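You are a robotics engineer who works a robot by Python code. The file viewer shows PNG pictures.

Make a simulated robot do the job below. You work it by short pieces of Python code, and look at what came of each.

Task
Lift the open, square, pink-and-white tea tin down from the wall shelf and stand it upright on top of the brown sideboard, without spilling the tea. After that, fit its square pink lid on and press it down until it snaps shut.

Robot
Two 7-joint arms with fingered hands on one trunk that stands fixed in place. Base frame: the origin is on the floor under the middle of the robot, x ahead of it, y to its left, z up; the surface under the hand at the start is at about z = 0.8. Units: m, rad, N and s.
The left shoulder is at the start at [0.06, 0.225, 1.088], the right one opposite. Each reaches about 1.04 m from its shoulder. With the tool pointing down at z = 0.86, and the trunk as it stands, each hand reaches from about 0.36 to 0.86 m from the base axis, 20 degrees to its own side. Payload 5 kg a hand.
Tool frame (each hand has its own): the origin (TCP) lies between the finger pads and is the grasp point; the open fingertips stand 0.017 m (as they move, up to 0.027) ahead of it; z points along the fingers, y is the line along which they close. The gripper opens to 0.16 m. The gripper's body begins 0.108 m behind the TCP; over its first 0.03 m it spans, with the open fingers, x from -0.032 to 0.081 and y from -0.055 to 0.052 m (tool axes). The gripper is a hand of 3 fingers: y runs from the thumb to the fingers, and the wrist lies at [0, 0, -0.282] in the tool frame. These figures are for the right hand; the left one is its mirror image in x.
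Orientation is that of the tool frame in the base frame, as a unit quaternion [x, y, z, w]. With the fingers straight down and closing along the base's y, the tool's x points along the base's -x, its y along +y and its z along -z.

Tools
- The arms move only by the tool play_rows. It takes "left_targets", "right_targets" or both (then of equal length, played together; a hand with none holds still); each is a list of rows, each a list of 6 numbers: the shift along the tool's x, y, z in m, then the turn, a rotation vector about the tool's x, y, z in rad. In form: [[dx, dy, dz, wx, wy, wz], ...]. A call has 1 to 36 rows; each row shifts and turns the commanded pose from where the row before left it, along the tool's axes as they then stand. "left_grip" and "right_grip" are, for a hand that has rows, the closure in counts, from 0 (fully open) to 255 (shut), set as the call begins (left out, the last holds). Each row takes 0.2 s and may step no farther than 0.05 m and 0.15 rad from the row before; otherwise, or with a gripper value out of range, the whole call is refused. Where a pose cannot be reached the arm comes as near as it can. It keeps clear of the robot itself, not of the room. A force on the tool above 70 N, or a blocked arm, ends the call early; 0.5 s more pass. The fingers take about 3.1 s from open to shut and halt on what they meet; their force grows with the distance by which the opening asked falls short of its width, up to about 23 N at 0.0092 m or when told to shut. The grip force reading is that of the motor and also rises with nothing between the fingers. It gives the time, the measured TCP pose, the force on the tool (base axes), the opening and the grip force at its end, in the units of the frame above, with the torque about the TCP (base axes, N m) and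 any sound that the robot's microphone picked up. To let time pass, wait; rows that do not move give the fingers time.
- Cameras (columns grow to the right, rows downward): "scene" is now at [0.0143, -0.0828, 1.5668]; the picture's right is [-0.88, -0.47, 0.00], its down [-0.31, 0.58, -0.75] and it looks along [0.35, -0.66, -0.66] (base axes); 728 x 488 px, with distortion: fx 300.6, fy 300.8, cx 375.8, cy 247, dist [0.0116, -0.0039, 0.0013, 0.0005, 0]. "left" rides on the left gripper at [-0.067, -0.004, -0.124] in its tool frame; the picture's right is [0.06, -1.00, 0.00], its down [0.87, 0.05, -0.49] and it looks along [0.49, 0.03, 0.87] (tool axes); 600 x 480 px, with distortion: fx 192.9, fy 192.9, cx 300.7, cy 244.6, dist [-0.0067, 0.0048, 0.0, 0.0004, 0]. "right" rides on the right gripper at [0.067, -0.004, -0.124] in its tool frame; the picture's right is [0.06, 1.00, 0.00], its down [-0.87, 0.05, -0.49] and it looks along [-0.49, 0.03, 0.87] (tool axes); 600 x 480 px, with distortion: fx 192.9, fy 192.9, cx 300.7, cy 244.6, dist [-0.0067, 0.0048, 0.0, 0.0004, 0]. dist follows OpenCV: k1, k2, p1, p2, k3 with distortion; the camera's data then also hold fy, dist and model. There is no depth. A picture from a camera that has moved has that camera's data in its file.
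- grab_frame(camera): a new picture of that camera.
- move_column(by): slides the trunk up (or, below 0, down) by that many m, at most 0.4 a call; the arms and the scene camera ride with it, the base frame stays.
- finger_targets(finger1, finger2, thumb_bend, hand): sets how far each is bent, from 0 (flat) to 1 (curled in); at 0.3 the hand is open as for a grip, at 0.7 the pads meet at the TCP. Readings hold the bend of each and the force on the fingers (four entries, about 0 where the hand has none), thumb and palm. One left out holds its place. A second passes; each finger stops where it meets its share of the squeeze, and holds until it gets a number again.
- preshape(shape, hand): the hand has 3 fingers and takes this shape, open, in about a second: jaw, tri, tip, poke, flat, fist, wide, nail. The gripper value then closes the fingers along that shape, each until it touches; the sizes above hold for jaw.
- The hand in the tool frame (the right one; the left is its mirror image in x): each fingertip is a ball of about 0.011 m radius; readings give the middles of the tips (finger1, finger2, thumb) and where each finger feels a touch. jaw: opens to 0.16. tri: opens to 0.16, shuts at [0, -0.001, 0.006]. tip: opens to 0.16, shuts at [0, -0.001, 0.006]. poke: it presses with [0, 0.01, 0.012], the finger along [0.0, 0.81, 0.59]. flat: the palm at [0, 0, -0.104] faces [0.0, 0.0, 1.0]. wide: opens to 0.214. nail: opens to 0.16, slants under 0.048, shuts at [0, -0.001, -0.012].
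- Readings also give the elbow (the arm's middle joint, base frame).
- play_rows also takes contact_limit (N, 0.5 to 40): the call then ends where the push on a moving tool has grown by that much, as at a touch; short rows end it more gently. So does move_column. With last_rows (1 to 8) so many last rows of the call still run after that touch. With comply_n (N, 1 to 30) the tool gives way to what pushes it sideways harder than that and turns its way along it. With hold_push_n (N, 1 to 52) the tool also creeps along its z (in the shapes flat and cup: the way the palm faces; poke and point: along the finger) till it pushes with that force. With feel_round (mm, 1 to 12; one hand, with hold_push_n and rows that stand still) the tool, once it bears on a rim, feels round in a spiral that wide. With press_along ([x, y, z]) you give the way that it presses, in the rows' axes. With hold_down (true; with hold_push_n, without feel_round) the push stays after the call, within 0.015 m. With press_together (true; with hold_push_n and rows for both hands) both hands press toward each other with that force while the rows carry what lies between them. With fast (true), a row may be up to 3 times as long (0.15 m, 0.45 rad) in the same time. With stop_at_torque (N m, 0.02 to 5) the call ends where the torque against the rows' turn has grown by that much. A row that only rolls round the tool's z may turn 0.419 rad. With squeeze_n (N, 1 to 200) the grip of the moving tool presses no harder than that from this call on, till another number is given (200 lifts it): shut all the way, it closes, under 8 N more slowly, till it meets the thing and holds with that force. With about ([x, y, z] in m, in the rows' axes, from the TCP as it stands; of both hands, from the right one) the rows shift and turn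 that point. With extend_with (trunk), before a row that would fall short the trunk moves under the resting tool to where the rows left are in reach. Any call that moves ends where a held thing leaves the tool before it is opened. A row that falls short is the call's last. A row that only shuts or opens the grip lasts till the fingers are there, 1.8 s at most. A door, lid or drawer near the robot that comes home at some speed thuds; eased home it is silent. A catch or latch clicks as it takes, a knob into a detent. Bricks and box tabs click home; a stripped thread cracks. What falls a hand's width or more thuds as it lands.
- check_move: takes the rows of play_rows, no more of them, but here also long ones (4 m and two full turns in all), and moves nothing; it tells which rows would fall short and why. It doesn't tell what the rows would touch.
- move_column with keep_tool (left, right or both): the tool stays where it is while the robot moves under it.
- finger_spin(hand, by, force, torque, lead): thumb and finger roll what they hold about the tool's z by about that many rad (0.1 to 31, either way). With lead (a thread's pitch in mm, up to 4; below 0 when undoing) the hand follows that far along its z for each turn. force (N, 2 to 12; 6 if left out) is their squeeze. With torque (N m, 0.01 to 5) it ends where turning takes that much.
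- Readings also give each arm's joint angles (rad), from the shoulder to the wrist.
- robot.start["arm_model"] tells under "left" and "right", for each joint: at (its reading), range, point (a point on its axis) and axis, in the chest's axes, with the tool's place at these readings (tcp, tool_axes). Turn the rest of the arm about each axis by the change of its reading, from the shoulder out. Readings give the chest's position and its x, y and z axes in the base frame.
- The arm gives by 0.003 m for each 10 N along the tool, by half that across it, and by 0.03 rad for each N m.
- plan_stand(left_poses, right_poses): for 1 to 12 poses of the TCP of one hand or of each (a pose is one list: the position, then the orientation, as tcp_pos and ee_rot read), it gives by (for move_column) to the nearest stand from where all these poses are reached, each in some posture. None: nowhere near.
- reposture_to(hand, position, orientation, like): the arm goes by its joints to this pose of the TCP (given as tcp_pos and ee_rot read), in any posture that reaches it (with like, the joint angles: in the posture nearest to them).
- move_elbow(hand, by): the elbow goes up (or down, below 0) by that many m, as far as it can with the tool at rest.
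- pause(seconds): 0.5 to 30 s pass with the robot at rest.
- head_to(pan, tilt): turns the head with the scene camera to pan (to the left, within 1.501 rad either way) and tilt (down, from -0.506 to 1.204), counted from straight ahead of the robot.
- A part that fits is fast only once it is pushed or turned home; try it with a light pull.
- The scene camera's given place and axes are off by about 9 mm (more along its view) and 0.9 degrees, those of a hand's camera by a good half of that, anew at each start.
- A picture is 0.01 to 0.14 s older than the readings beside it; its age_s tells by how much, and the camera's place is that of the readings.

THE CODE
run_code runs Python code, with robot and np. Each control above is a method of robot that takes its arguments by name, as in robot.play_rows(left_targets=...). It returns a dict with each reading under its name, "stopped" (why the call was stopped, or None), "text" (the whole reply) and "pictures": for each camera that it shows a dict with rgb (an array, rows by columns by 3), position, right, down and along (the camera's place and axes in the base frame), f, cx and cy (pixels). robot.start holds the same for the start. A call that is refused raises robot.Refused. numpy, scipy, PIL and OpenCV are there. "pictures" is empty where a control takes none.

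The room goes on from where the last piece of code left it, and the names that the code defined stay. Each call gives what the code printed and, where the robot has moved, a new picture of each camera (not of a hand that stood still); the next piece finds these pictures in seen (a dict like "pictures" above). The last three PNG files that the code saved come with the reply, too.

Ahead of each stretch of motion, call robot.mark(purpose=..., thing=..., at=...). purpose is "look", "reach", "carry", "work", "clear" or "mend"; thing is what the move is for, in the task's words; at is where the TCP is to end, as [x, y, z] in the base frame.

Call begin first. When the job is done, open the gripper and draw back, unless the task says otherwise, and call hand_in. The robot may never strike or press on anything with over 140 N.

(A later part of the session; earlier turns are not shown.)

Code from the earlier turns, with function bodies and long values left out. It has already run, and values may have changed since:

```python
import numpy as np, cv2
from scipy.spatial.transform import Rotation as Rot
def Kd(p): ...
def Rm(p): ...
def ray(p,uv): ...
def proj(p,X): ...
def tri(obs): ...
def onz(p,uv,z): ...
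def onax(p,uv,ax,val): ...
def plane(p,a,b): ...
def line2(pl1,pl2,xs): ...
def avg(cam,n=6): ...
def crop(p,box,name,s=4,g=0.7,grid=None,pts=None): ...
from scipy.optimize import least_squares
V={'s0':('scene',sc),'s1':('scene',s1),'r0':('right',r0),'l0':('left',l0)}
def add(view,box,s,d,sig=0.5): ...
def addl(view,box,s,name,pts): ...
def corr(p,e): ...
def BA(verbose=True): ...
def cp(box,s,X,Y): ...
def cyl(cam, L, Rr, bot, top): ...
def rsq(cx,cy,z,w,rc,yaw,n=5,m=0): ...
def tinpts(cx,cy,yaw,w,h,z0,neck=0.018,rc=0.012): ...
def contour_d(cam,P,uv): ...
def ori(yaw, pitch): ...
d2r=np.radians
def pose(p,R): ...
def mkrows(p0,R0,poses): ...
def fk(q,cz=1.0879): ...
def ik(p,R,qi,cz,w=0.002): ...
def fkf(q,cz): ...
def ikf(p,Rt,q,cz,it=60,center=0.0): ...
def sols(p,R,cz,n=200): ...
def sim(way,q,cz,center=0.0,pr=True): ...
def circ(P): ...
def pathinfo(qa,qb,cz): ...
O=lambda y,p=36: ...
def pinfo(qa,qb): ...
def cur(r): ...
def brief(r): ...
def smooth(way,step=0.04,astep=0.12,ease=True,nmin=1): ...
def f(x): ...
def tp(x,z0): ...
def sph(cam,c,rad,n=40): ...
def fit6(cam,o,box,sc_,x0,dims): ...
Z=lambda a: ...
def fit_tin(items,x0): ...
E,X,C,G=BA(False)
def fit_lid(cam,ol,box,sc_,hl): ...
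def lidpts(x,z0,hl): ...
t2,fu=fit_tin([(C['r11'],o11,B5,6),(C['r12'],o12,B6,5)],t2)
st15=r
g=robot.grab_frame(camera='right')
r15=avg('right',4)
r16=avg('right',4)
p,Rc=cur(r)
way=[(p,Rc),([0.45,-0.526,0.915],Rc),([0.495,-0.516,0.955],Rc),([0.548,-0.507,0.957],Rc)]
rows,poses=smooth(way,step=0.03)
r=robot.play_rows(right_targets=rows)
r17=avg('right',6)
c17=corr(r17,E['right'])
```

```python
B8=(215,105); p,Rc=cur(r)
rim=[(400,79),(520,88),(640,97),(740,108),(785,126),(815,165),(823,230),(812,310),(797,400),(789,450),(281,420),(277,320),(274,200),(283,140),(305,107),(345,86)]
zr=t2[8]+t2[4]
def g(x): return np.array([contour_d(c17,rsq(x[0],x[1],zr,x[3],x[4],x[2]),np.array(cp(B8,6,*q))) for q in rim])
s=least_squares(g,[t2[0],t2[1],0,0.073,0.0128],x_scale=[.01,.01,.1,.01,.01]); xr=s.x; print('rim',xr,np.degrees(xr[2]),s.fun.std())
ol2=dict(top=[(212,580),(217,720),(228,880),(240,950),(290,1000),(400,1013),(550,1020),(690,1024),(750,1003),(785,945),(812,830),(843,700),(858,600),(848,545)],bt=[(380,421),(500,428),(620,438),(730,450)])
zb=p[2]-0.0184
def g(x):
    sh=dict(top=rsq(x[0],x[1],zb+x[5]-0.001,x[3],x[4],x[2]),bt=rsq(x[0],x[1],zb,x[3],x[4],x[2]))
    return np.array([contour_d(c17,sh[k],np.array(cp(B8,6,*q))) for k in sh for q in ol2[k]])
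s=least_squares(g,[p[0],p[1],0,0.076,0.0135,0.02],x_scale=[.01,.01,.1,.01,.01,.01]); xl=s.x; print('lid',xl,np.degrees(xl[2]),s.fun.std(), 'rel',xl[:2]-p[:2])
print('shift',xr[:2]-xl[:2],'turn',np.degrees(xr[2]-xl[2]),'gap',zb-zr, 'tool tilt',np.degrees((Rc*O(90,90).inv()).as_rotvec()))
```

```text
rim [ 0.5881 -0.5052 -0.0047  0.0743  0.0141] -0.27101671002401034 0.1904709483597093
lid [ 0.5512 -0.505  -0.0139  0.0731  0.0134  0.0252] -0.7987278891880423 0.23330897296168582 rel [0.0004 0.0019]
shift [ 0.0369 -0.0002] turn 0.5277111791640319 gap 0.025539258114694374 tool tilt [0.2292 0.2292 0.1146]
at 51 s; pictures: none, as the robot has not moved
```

```python
p,Rc=cur(r); Rpick=cur(st15)[1]
yaw_now=(Rc*Rpick.inv()).as_rotvec()[2]
Rt=Rot.from_rotvec([0,0,yaw_now+d2r(0.5)])*Rpick
goal=np.array([p[0]+0.038,p[1]-0.0003,zr+0.0184]); print('goal',goal)
hov=goal+[0,0,0.006]
rows,poses=smooth([(p,Rc),(hov+[-0.008,0,0.008],Rt),(hov,Rt)],step=0.012)
robot.mark(purpose="carry",thing="pink lid",at=goal.tolist())
r=robot.play_rows(right_targets=rows); brief(r)
r18=avg('right',6); st18=r; c18=corr(r18,E['right'])
crop(r18,(225,150,385,290),'a.png',6,grid=10,pts=proj(c18,rsq(xr[0],xr[1],zr,xr[3],xr[4],xr[2],5,6)))
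s6=avg('scene',6); crop(s6,(375,345,435,415),'b.png',12)
print(np.array(r['right_tcp_pos'])-goal, np.degrees((cur(r)[1]*Rt.inv()).as_rotvec()))
```

```text
goal [ 0.5888 -0.5072  0.9326]
t 52.9 stopped None
  right_tcp_pos [0.5865, -0.5085, 0.9384]
  right_ee_rot [1.0, 0.005, 0.002, 0.001]
  right_wrist_force [0.4, -0.4, 0.0]
  right_moment [0.0, 0.0, 0.02]
  right_gripper_width 0.0754
  right_grip_force 18.1
  right_finger forces [8.7, 9.1, 0.0, 0.0, 17.8, 0.0]
  right_fingertips [[0.0146, 0.0458, 0.0062], [-0.015, 0.046, 0.0061], [-0.0002, -0.0519, 0.005]]
  right_joint angles [0.098, 0.723, -0.553, 1.538, -0.168, 0.911, 0.773]
  right_elbow [0.3456, -0.3662, 1.444]
  chest position [0.0007, -0.0018, 1.1976]
  other: ["right joints allow a turn about the tool's z of: [3.84, -4.363]"] ['right_touch: [[0.0143, 0.0395, 0.0057], [-0.0154, 0.0382, 0.0059], [0.0003, -0.0433, 0.0054]]']
[-0.0023 -0.0013  0.0058] [-0.2279 -0.2309 -0.0421]
at 53 s; pictures: scene, right, a.png, b.png
```

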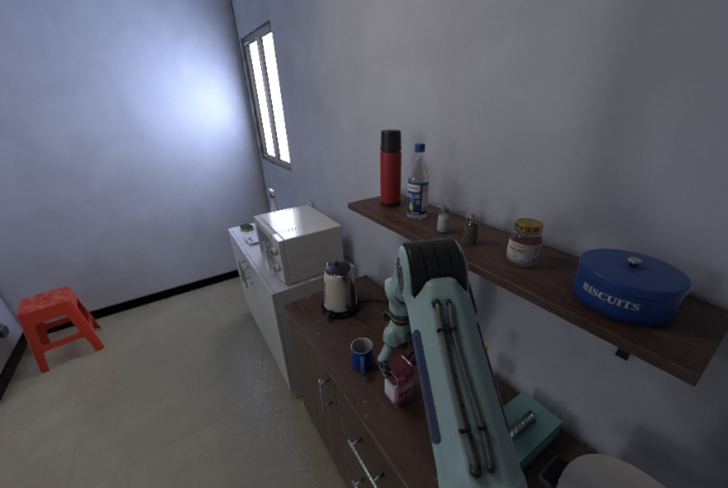

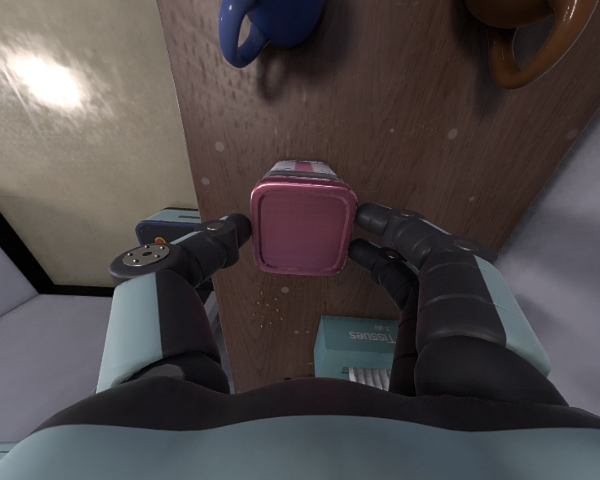

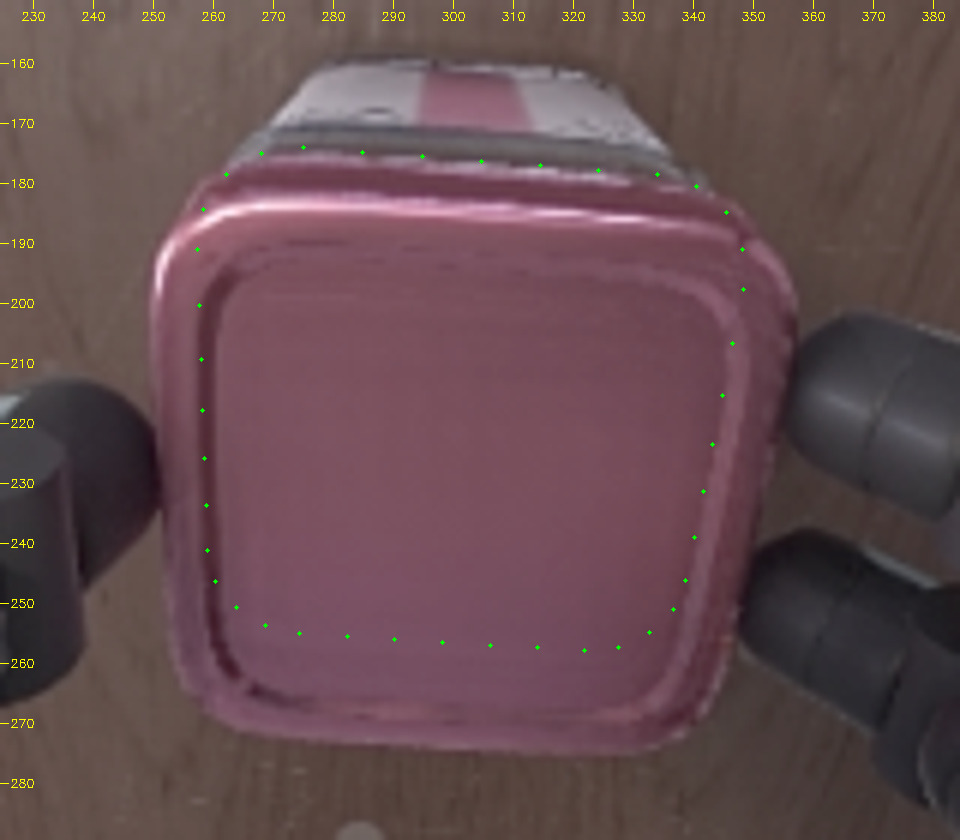

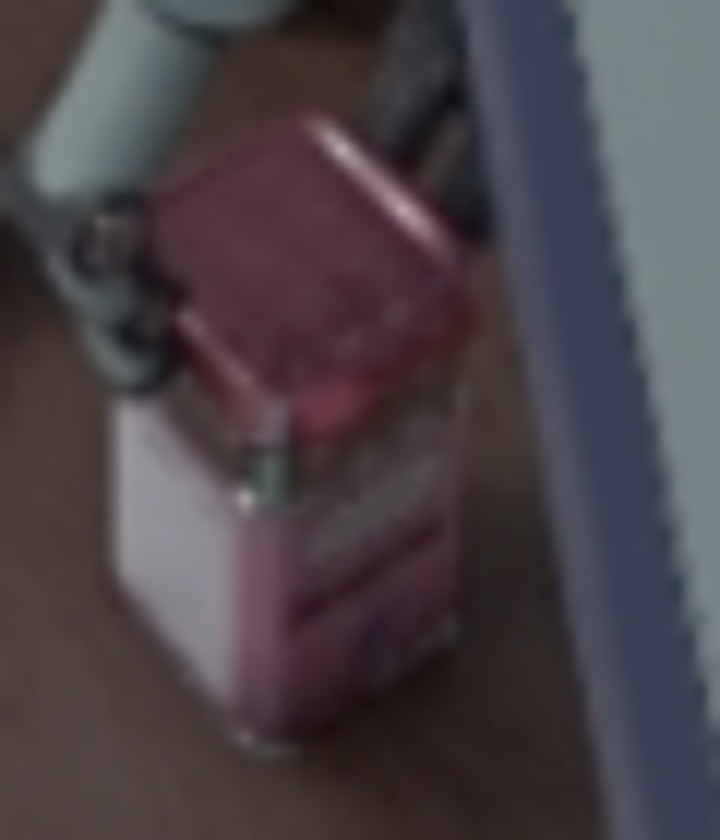

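```python
p,Rc=cur(r)
tg=goal+[-0.0003,-0.0002,0.0025]
rows=mkrows(p,Rc,[(p+(tg-p)*0.6,Rc),(tg,Rc)])
r=robot.play_rows(right_targets=rows); brief(r)
print(np.array(r['right_tcp_pos'])-goal, np.degrees((cur(r)[1]*Rt.inv()).as_rotvec()))
r19=avg('right',6); c19=corr(r19,E['right'])
crop(r19,(235,150,375,220),'a.png',8,grid=10,pts=proj(c19,rsq(xr[0],xr[1],zr,xr[3],xr[4],xr[2],5,6)))
```

```text
t 53.6 stopped None
  right_tcp_pos [0.5898, -0.5066, 0.9362]
  right_ee_rot [1.0, 0.005, 0.002, 0.001]
  right_wrist_force [0.1, 0.0, -0.8]
  right_moment [0.01, 0.02, -0.01]
  right_gripper_width 0.0754
  right_grip_force 18.2
  right_finger forces [8.9, 9.1, 0.0, 0.1, 17.9, 0.0]
  right_fingertips [[0.0146, 0.0458, 0.0062], [-0.015, 0.046, 0.0061], [-0.0002, -0.0519, 0.005]]
  right_joint angles [0.098, 0.73, -0.552, 1.534, -0.166, 0.906, 0.777]
  right_elbow [0.3487, -0.3658, 1.4405]
  chest position [0.0008, -0.0017, 1.1976]
  other: ["right joints allow a turn about the tool's z of: [3.84, -4.363]"] ['right_touch: [[0.0148, 0.039, 0.0061], [-0.0154, 0.0382, 0.0061], [0.0002, -0.0423, 0.0052]]']
[0.001  0.0006 0.0036] [-0.2279 -0.2309 -0.0421]
at 54 s; pictures: scene, a.png
```

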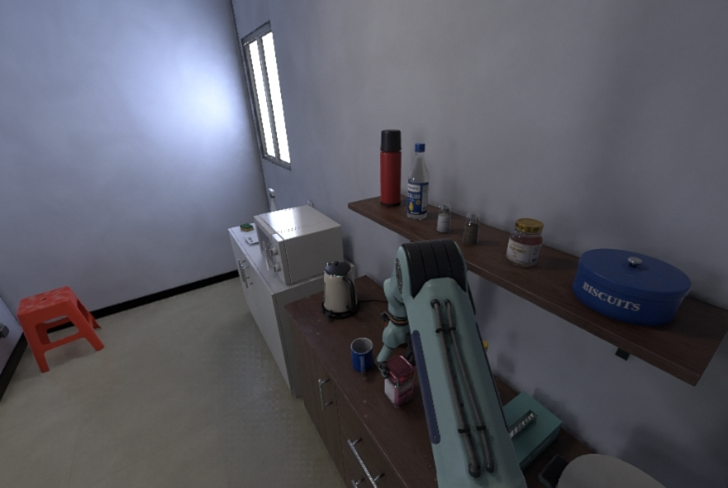

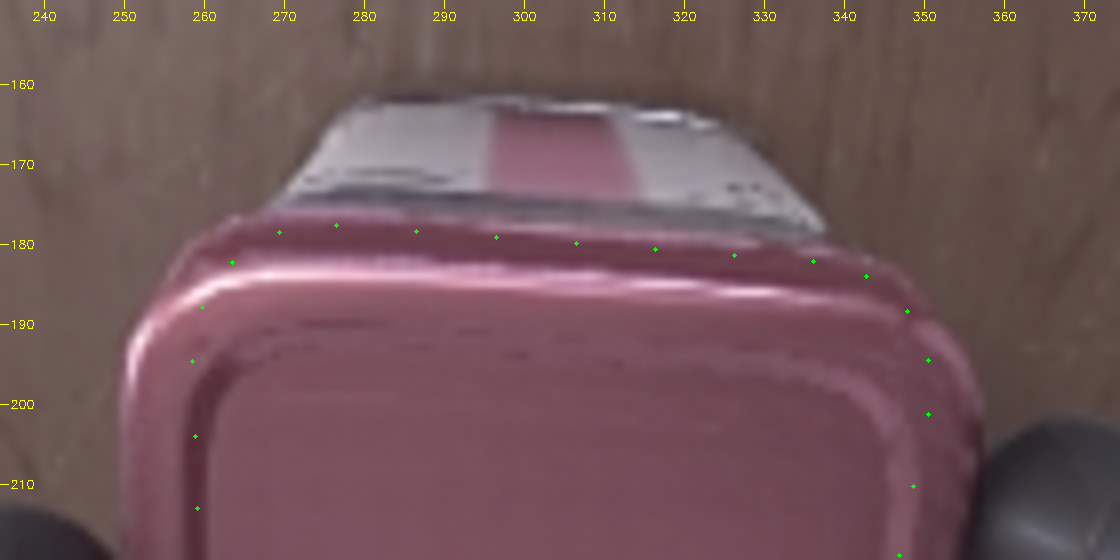

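```python
p,Rc=cur(r)
a=p+[-0.0006,-0.0003,-0.002]
poses=[(a,Rc)]+[(a-[0,0,0.002*k],Rc) for k in range(1,12)]
robot.mark(purpose="work",thing="pink lid",at=[0.5888,-0.5072,0.914])
r=robot.play_rows(right_targets=mkrows(p,Rc,poses),contact_limit=6); brief(r)
print(np.array(r['right_tcp_pos'])-goal, np.degrees((cur(r)[1]*Rt.inv()).as_rotvec()))
r20=avg('right',6); c20=corr(r20,E['right'])
crop(r20,(225,150,385,290),'a.png',6,grid=10,pts=[cp(B8,6,*q) for k in ol2 for q in ol2[k]])
s7=avg('scene',6); crop(s7,(375,345,435,415),'b.png',12)
```

```text
t 56.7 stopped stopped in row 12 (right hand): the force on the tool changed by as much as was asked; the commanded pose now lies on the row's line, as far along as the tool got
  right_tcp_pos [0.5893, -0.5067, 0.9161]
  right_ee_rot [1.0, 0.005, 0.002, 0.001]
  right_wrist_force [-0.7, -0.6, 2.3]
  right_moment [-0.03, 0.02, 0.0]
  right_gripper_width 0.0752
  right_grip_force 18.3
  right_finger forces [9.1, 9.5, 0.1, 0.0, 18.4, 0.0]
  right_fingertips [[0.0156, 0.0479, 0.0059], [-0.015, 0.046, 0.0061], [-0.0002, -0.0519, 0.005]]
  right_joint angles [0.115, 0.759, -0.541, 1.538, -0.143, 0.866, 0.78]
  right_elbow [0.3545, -0.3679, 1.429]
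  chest position [0.0007, -0.0016, 1.1975]
  other: ["right joints allow a turn about the tool's z of: [3.84, -4.363]", "stopped in row 12 (right hand): the force on the tool changed by as much as was asked; the commanded pose now lies on the row's line, as far along as the tool got"] ['right_touch: [[0.0145, 0.0378, 0.0055], [-0.0149, 0.038, 0.0065], [-0.0004, -0.0426, 0.0049]]']
[ 0.0005  0.0005 -0.0165] [-0.2279 -0.2309 -0.0421]
at 57 s; pictures: scene, right, a.png, b.png
```

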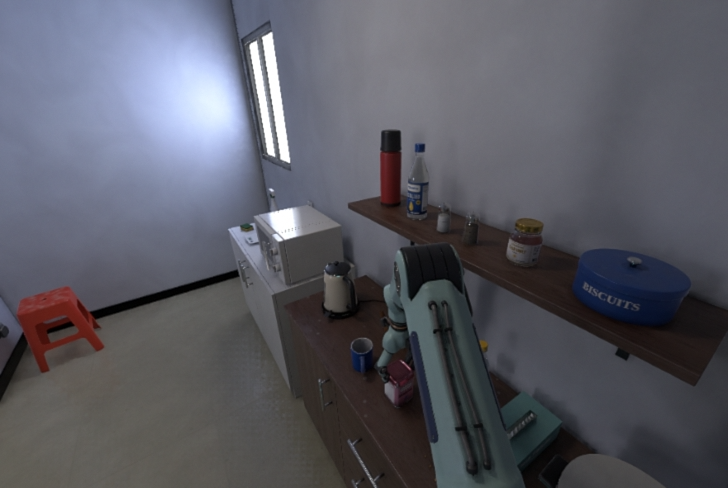

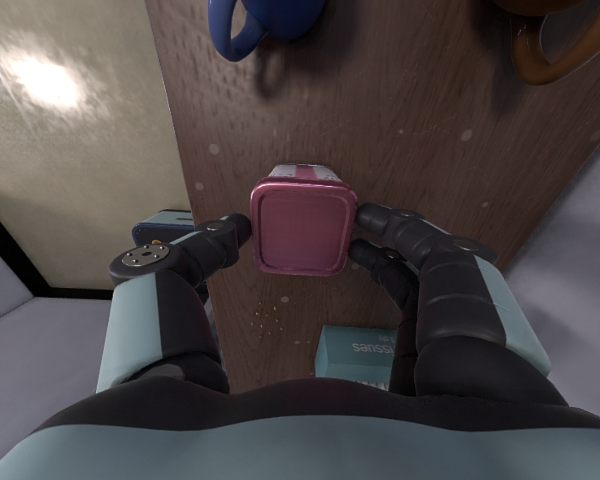

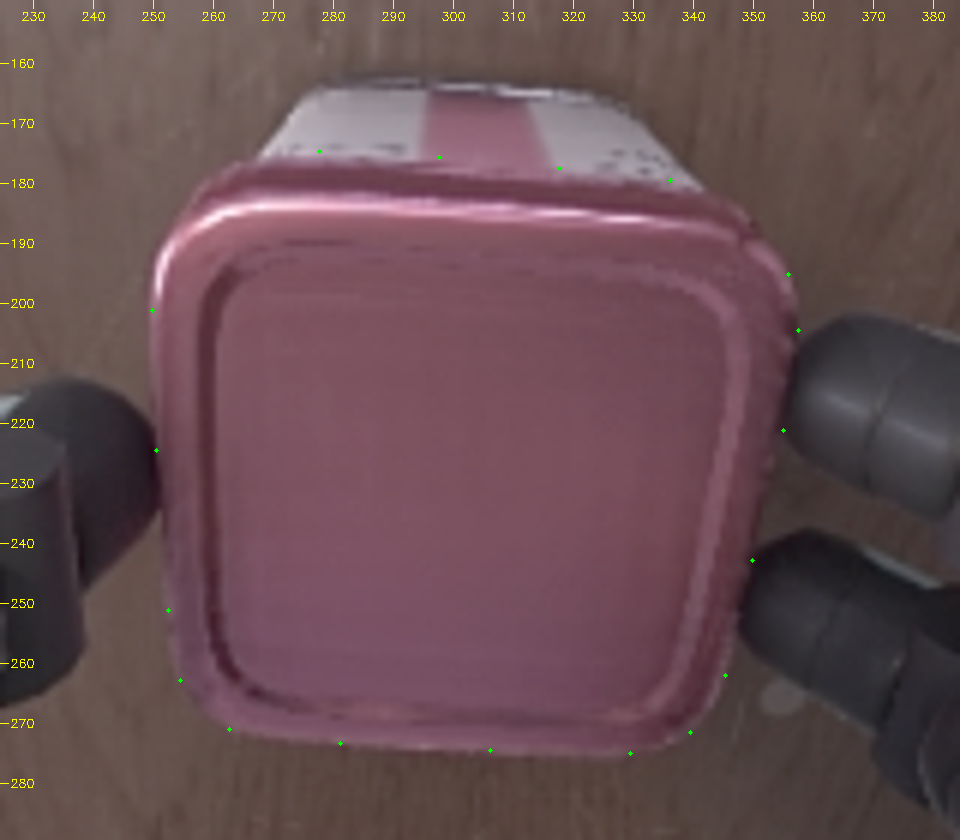

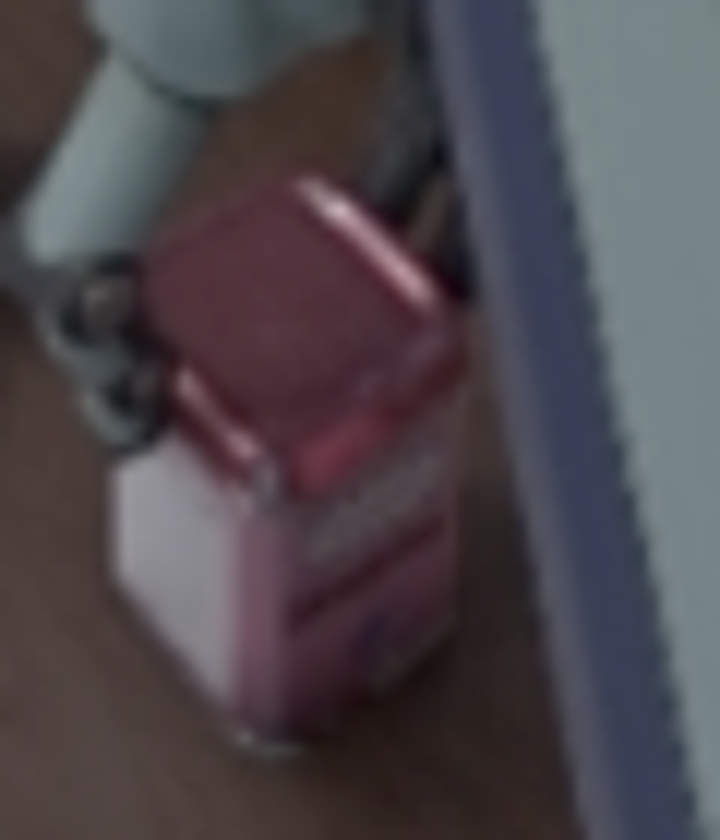

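```python
robot.mark(purpose="work",thing="pink lid",at=[0.5893,-0.5067,0.912])
r=robot.play_rows(right_targets=[[0]*6]+[[0,0,0.0015,0,0,0]]*8,right_grip=255,squeeze_n=200,contact_limit=30); brief(r)
print(np.array(r['right_tcp_pos'])-goal)
r21=avg('right',6)
crop(r21,(225,150,385,290),'a.png',6,grid=10,pts=[cp(B8,6,*q) for k in ol2 for q in ol2[k]])
s8=avg('scene',6); crop(s8,(375,345,435,415),'b.png',12)
```

```text
t 58.7 stopped None
  right_tcp_pos [0.5879, -0.5066, 0.9152]
  right_ee_rot [1.0, 0.005, 0.006, 0.001]
  right_wrist_force [-1.2, -2.0, 22.4]
  right_moment [0.07, 0.04, 0.04]
  right_gripper_width 0.0748
  right_grip_force 23.0
  right_finger forces [12.2, 12.9, 0.0, 0.0, 24.1, 0.0]
  right_fingertips [[0.015, 0.0459, 0.0063], [-0.015, 0.046, 0.0061], [-0.0002, -0.0519, 0.005]]
  right_joint angles [0.124, 0.763, -0.538, 1.536, -0.138, 0.857, 0.778]
  right_elbow [0.3554, -0.3706, 1.4266]
  chest position [-0.0013, 0.0009, 1.1981]
  other: ["right joints allow a turn about the tool's z of: [3.84, -4.363]", 'heard: snap'] ['right_touch: [[0.0153, 0.0386, 0.007], [-0.0149, 0.0377, 0.0062], [0.0003, -0.0429, 0.0046]]']
[-0.0009  0.0006 -0.0174]
at 59 s; pictures: scene, a.png, b.png
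```

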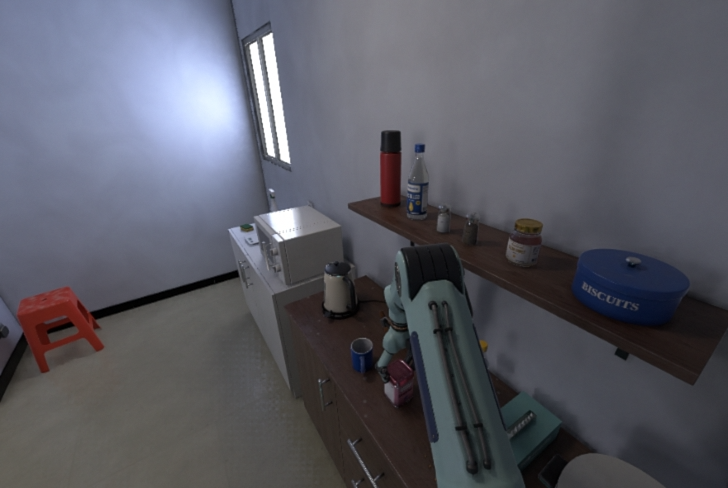

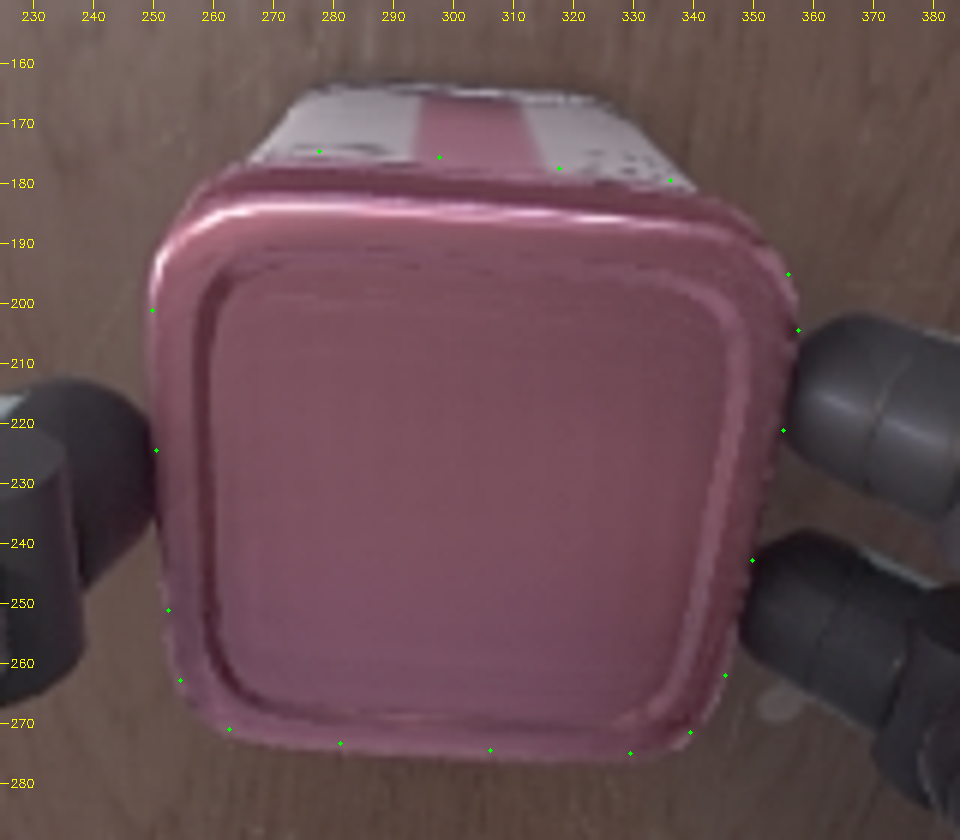

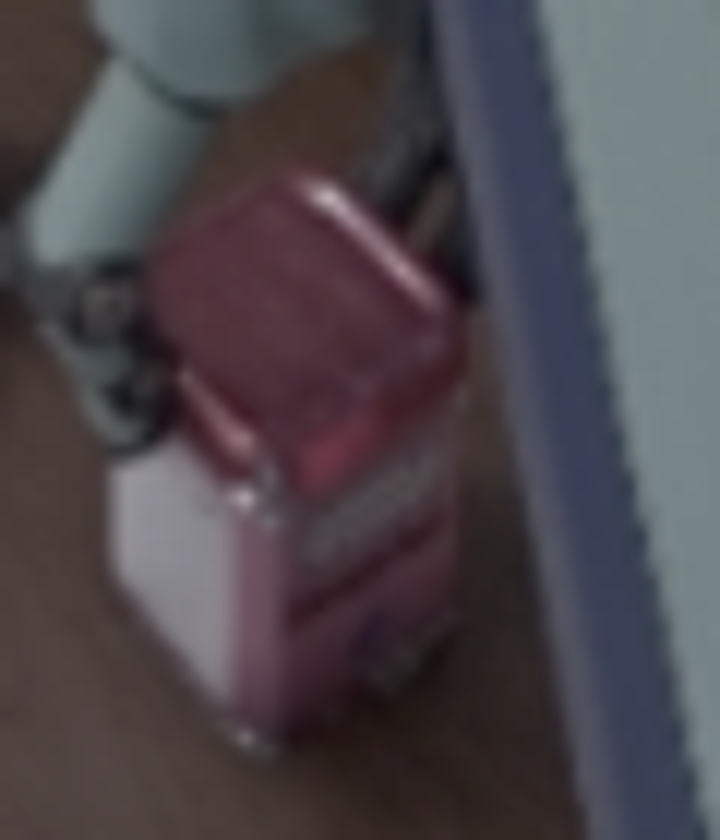

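```python
robot.mark(purpose="clear",thing="pink lid",at=[0.55,-0.45,1.03])
r=robot.play_rows(right_targets=[[0,0,-0.0055,0,0,0]]*2); print(r['right_tcp_pos'],r['right_wrist_force'],r['stopped'],[l for l in r['text'].split('\n') if 'heard' in l])
r=robot.play_rows(right_targets=[[0]*6],right_grip=40); print(r['right_gripper_width'],r['right_wrist_force'],r['stopped'],[l for l in r['text'].split('\n') if 'heard' in l])
p,Rc=cur(r)
rows,poses=smooth([(p,Rc),(p+[0,0.003,0.045],Rc),([0.63,-0.45,1.03],O(90,82))],step=0.03)
ck=robot.check_move(right_targets=rows)['text']; print(ck)
robot.mark(purpose="clear",thing="pink lid",at=[0.63,-0.45,1.03])
r=robot.play_rows(right_targets=rows,right_grip=0); brief(r)
r22=avg('right',6); s9=avg('scene',6); l9=avg('left',6)
crop(r22,(270,150,430,310),'a.png',6); crop(s9,(375,345,435,415),'b.png',12); crop(l9,(450,20,600,220),'c.png',5)
```

```text
[0.5896, -0.5084, 0.916] [0.8, -1.7, 4.3] None []
0.1345 [0.2, 0.0, -0.3] None []
every row is in reach
right fingertips at the last pose, as now bent (base frame): [[0.645, -0.526, 1.024], [0.616, -0.527, 1.02], [0.63, -0.369, 1.024]]
t 63.5 stopped None
  right_tcp_pos [0.6297, -0.4488, 1.0284]
  right_ee_rot [0.998, 0.001, 0.068, 0.0]
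  right_wrist_force [0.5, -0.4, -0.4]
  right_moment [-0.03, -0.03, 0.0]
  right_gripper_width 0.1598
  right_grip_force 0.0
  right_finger forces [0.0, 0.0, 0.0, 0.0, 0.1, 0.0]
  right_fingertips [[0.0154, 0.091, 0.0074], [-0.0154, 0.091, 0.006], [-0.0008, -0.0922, 0.0051]]
  right_joint angles [-0.082, 0.59, -0.581, 1.583, -0.183, 0.913, 0.892]
  right_elbow [0.3116, -0.3349, 1.4929]
  chest position [-0.0004, 0.0007, 1.1981]
  other: ["right joints allow a turn about the tool's z of: [3.84, -4.363]"] []
at 64 s; pictures: scene, right, a.png, b.png, c.png
```

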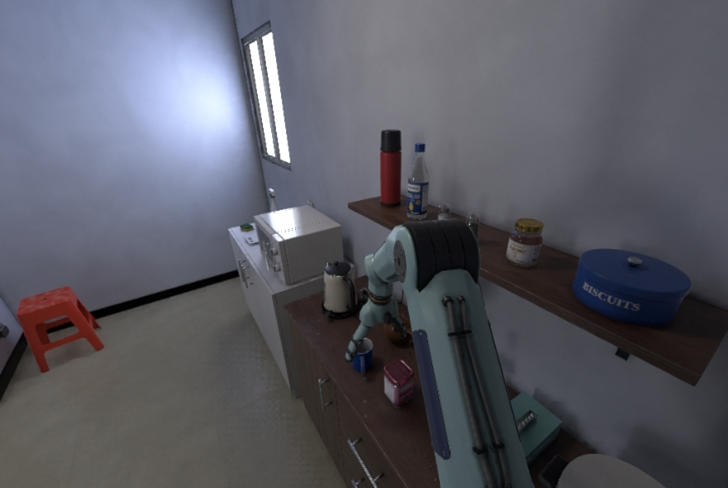

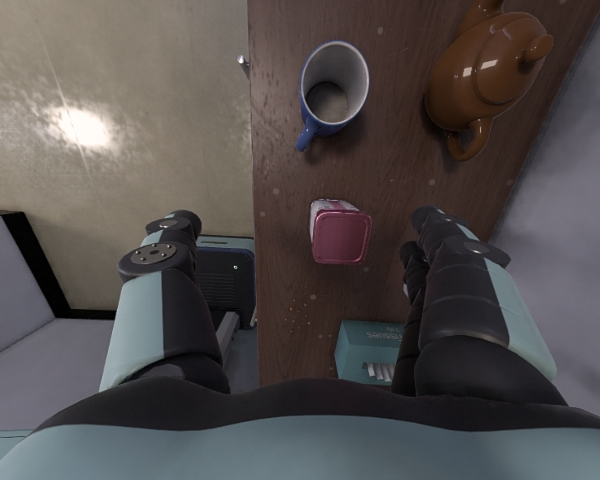

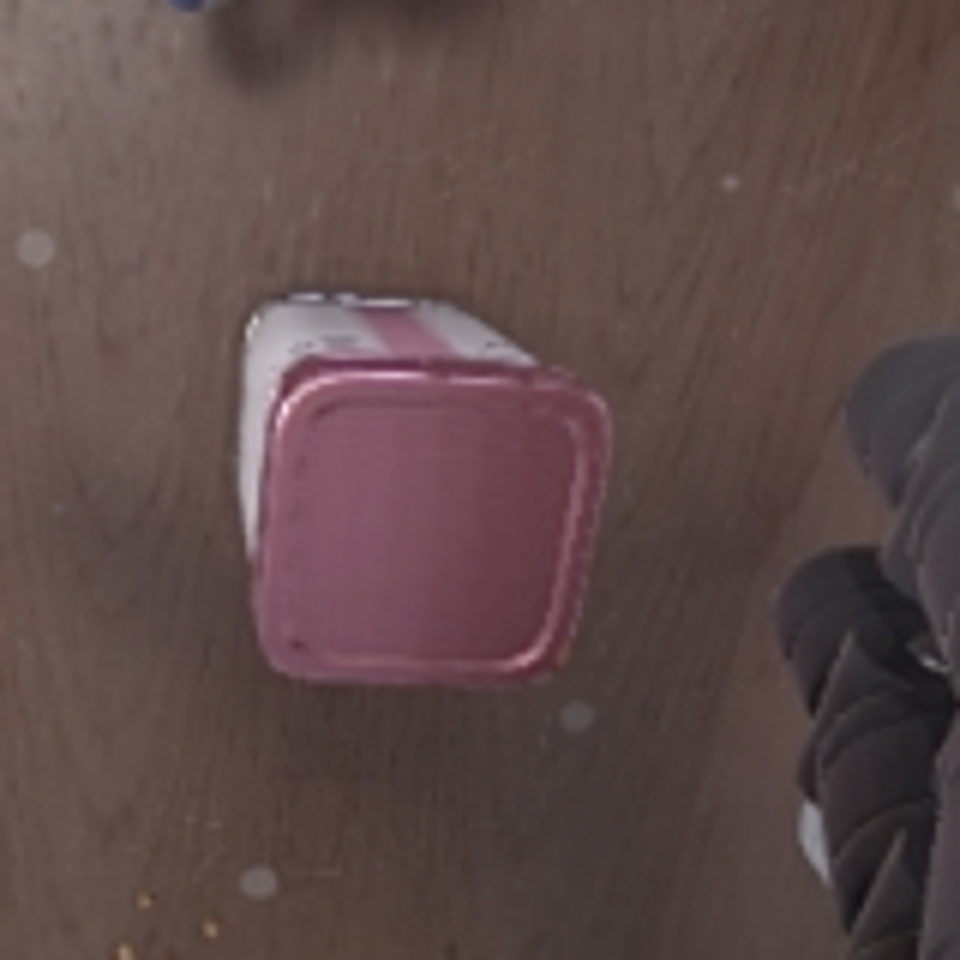

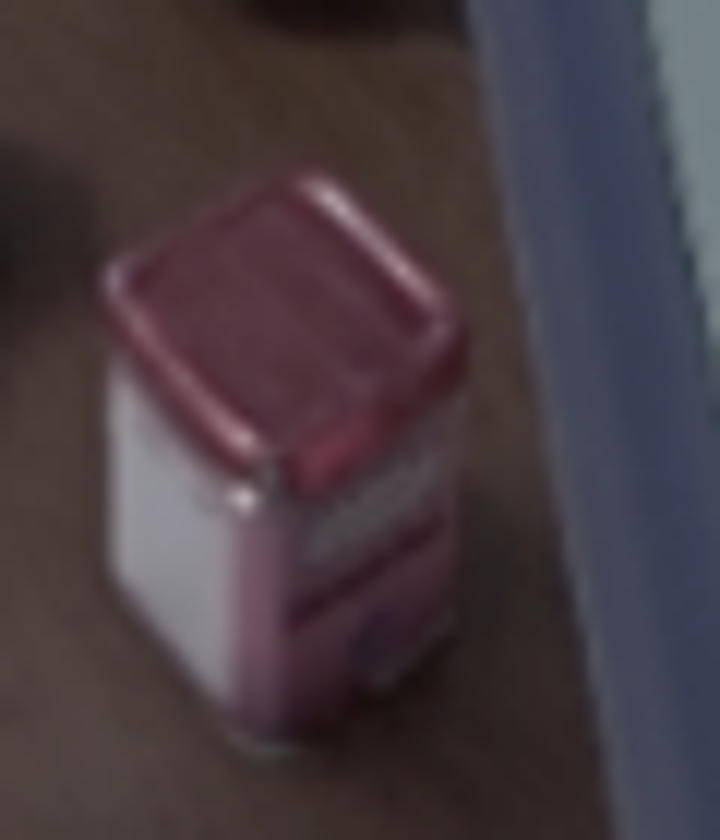

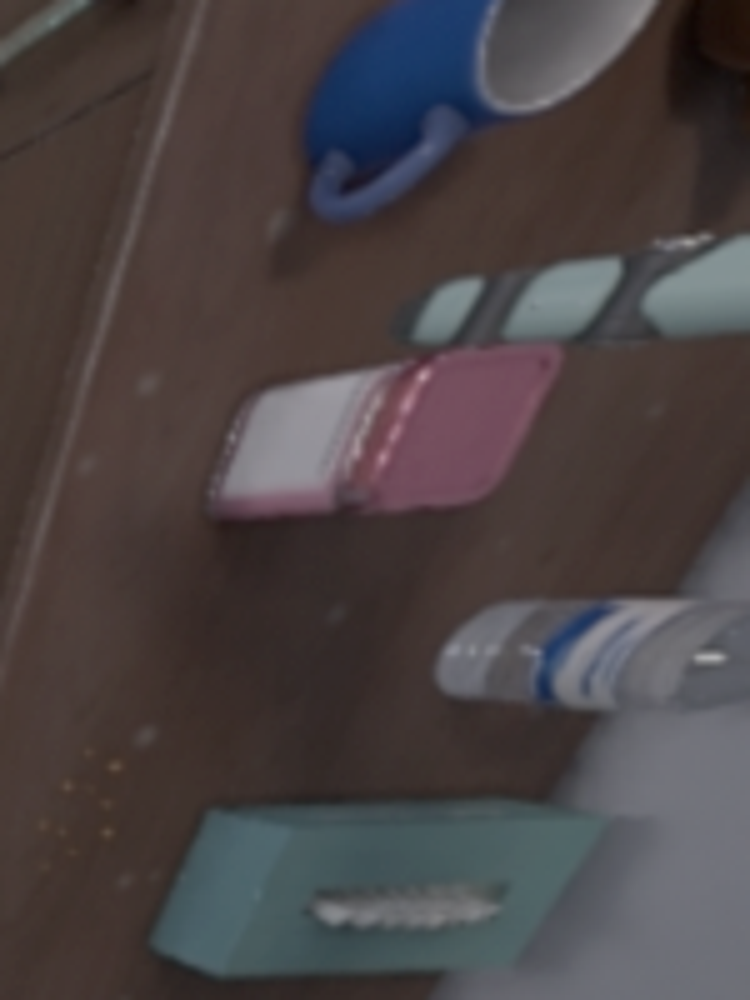

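Request:
hand_in()

```text
Handed in.
```

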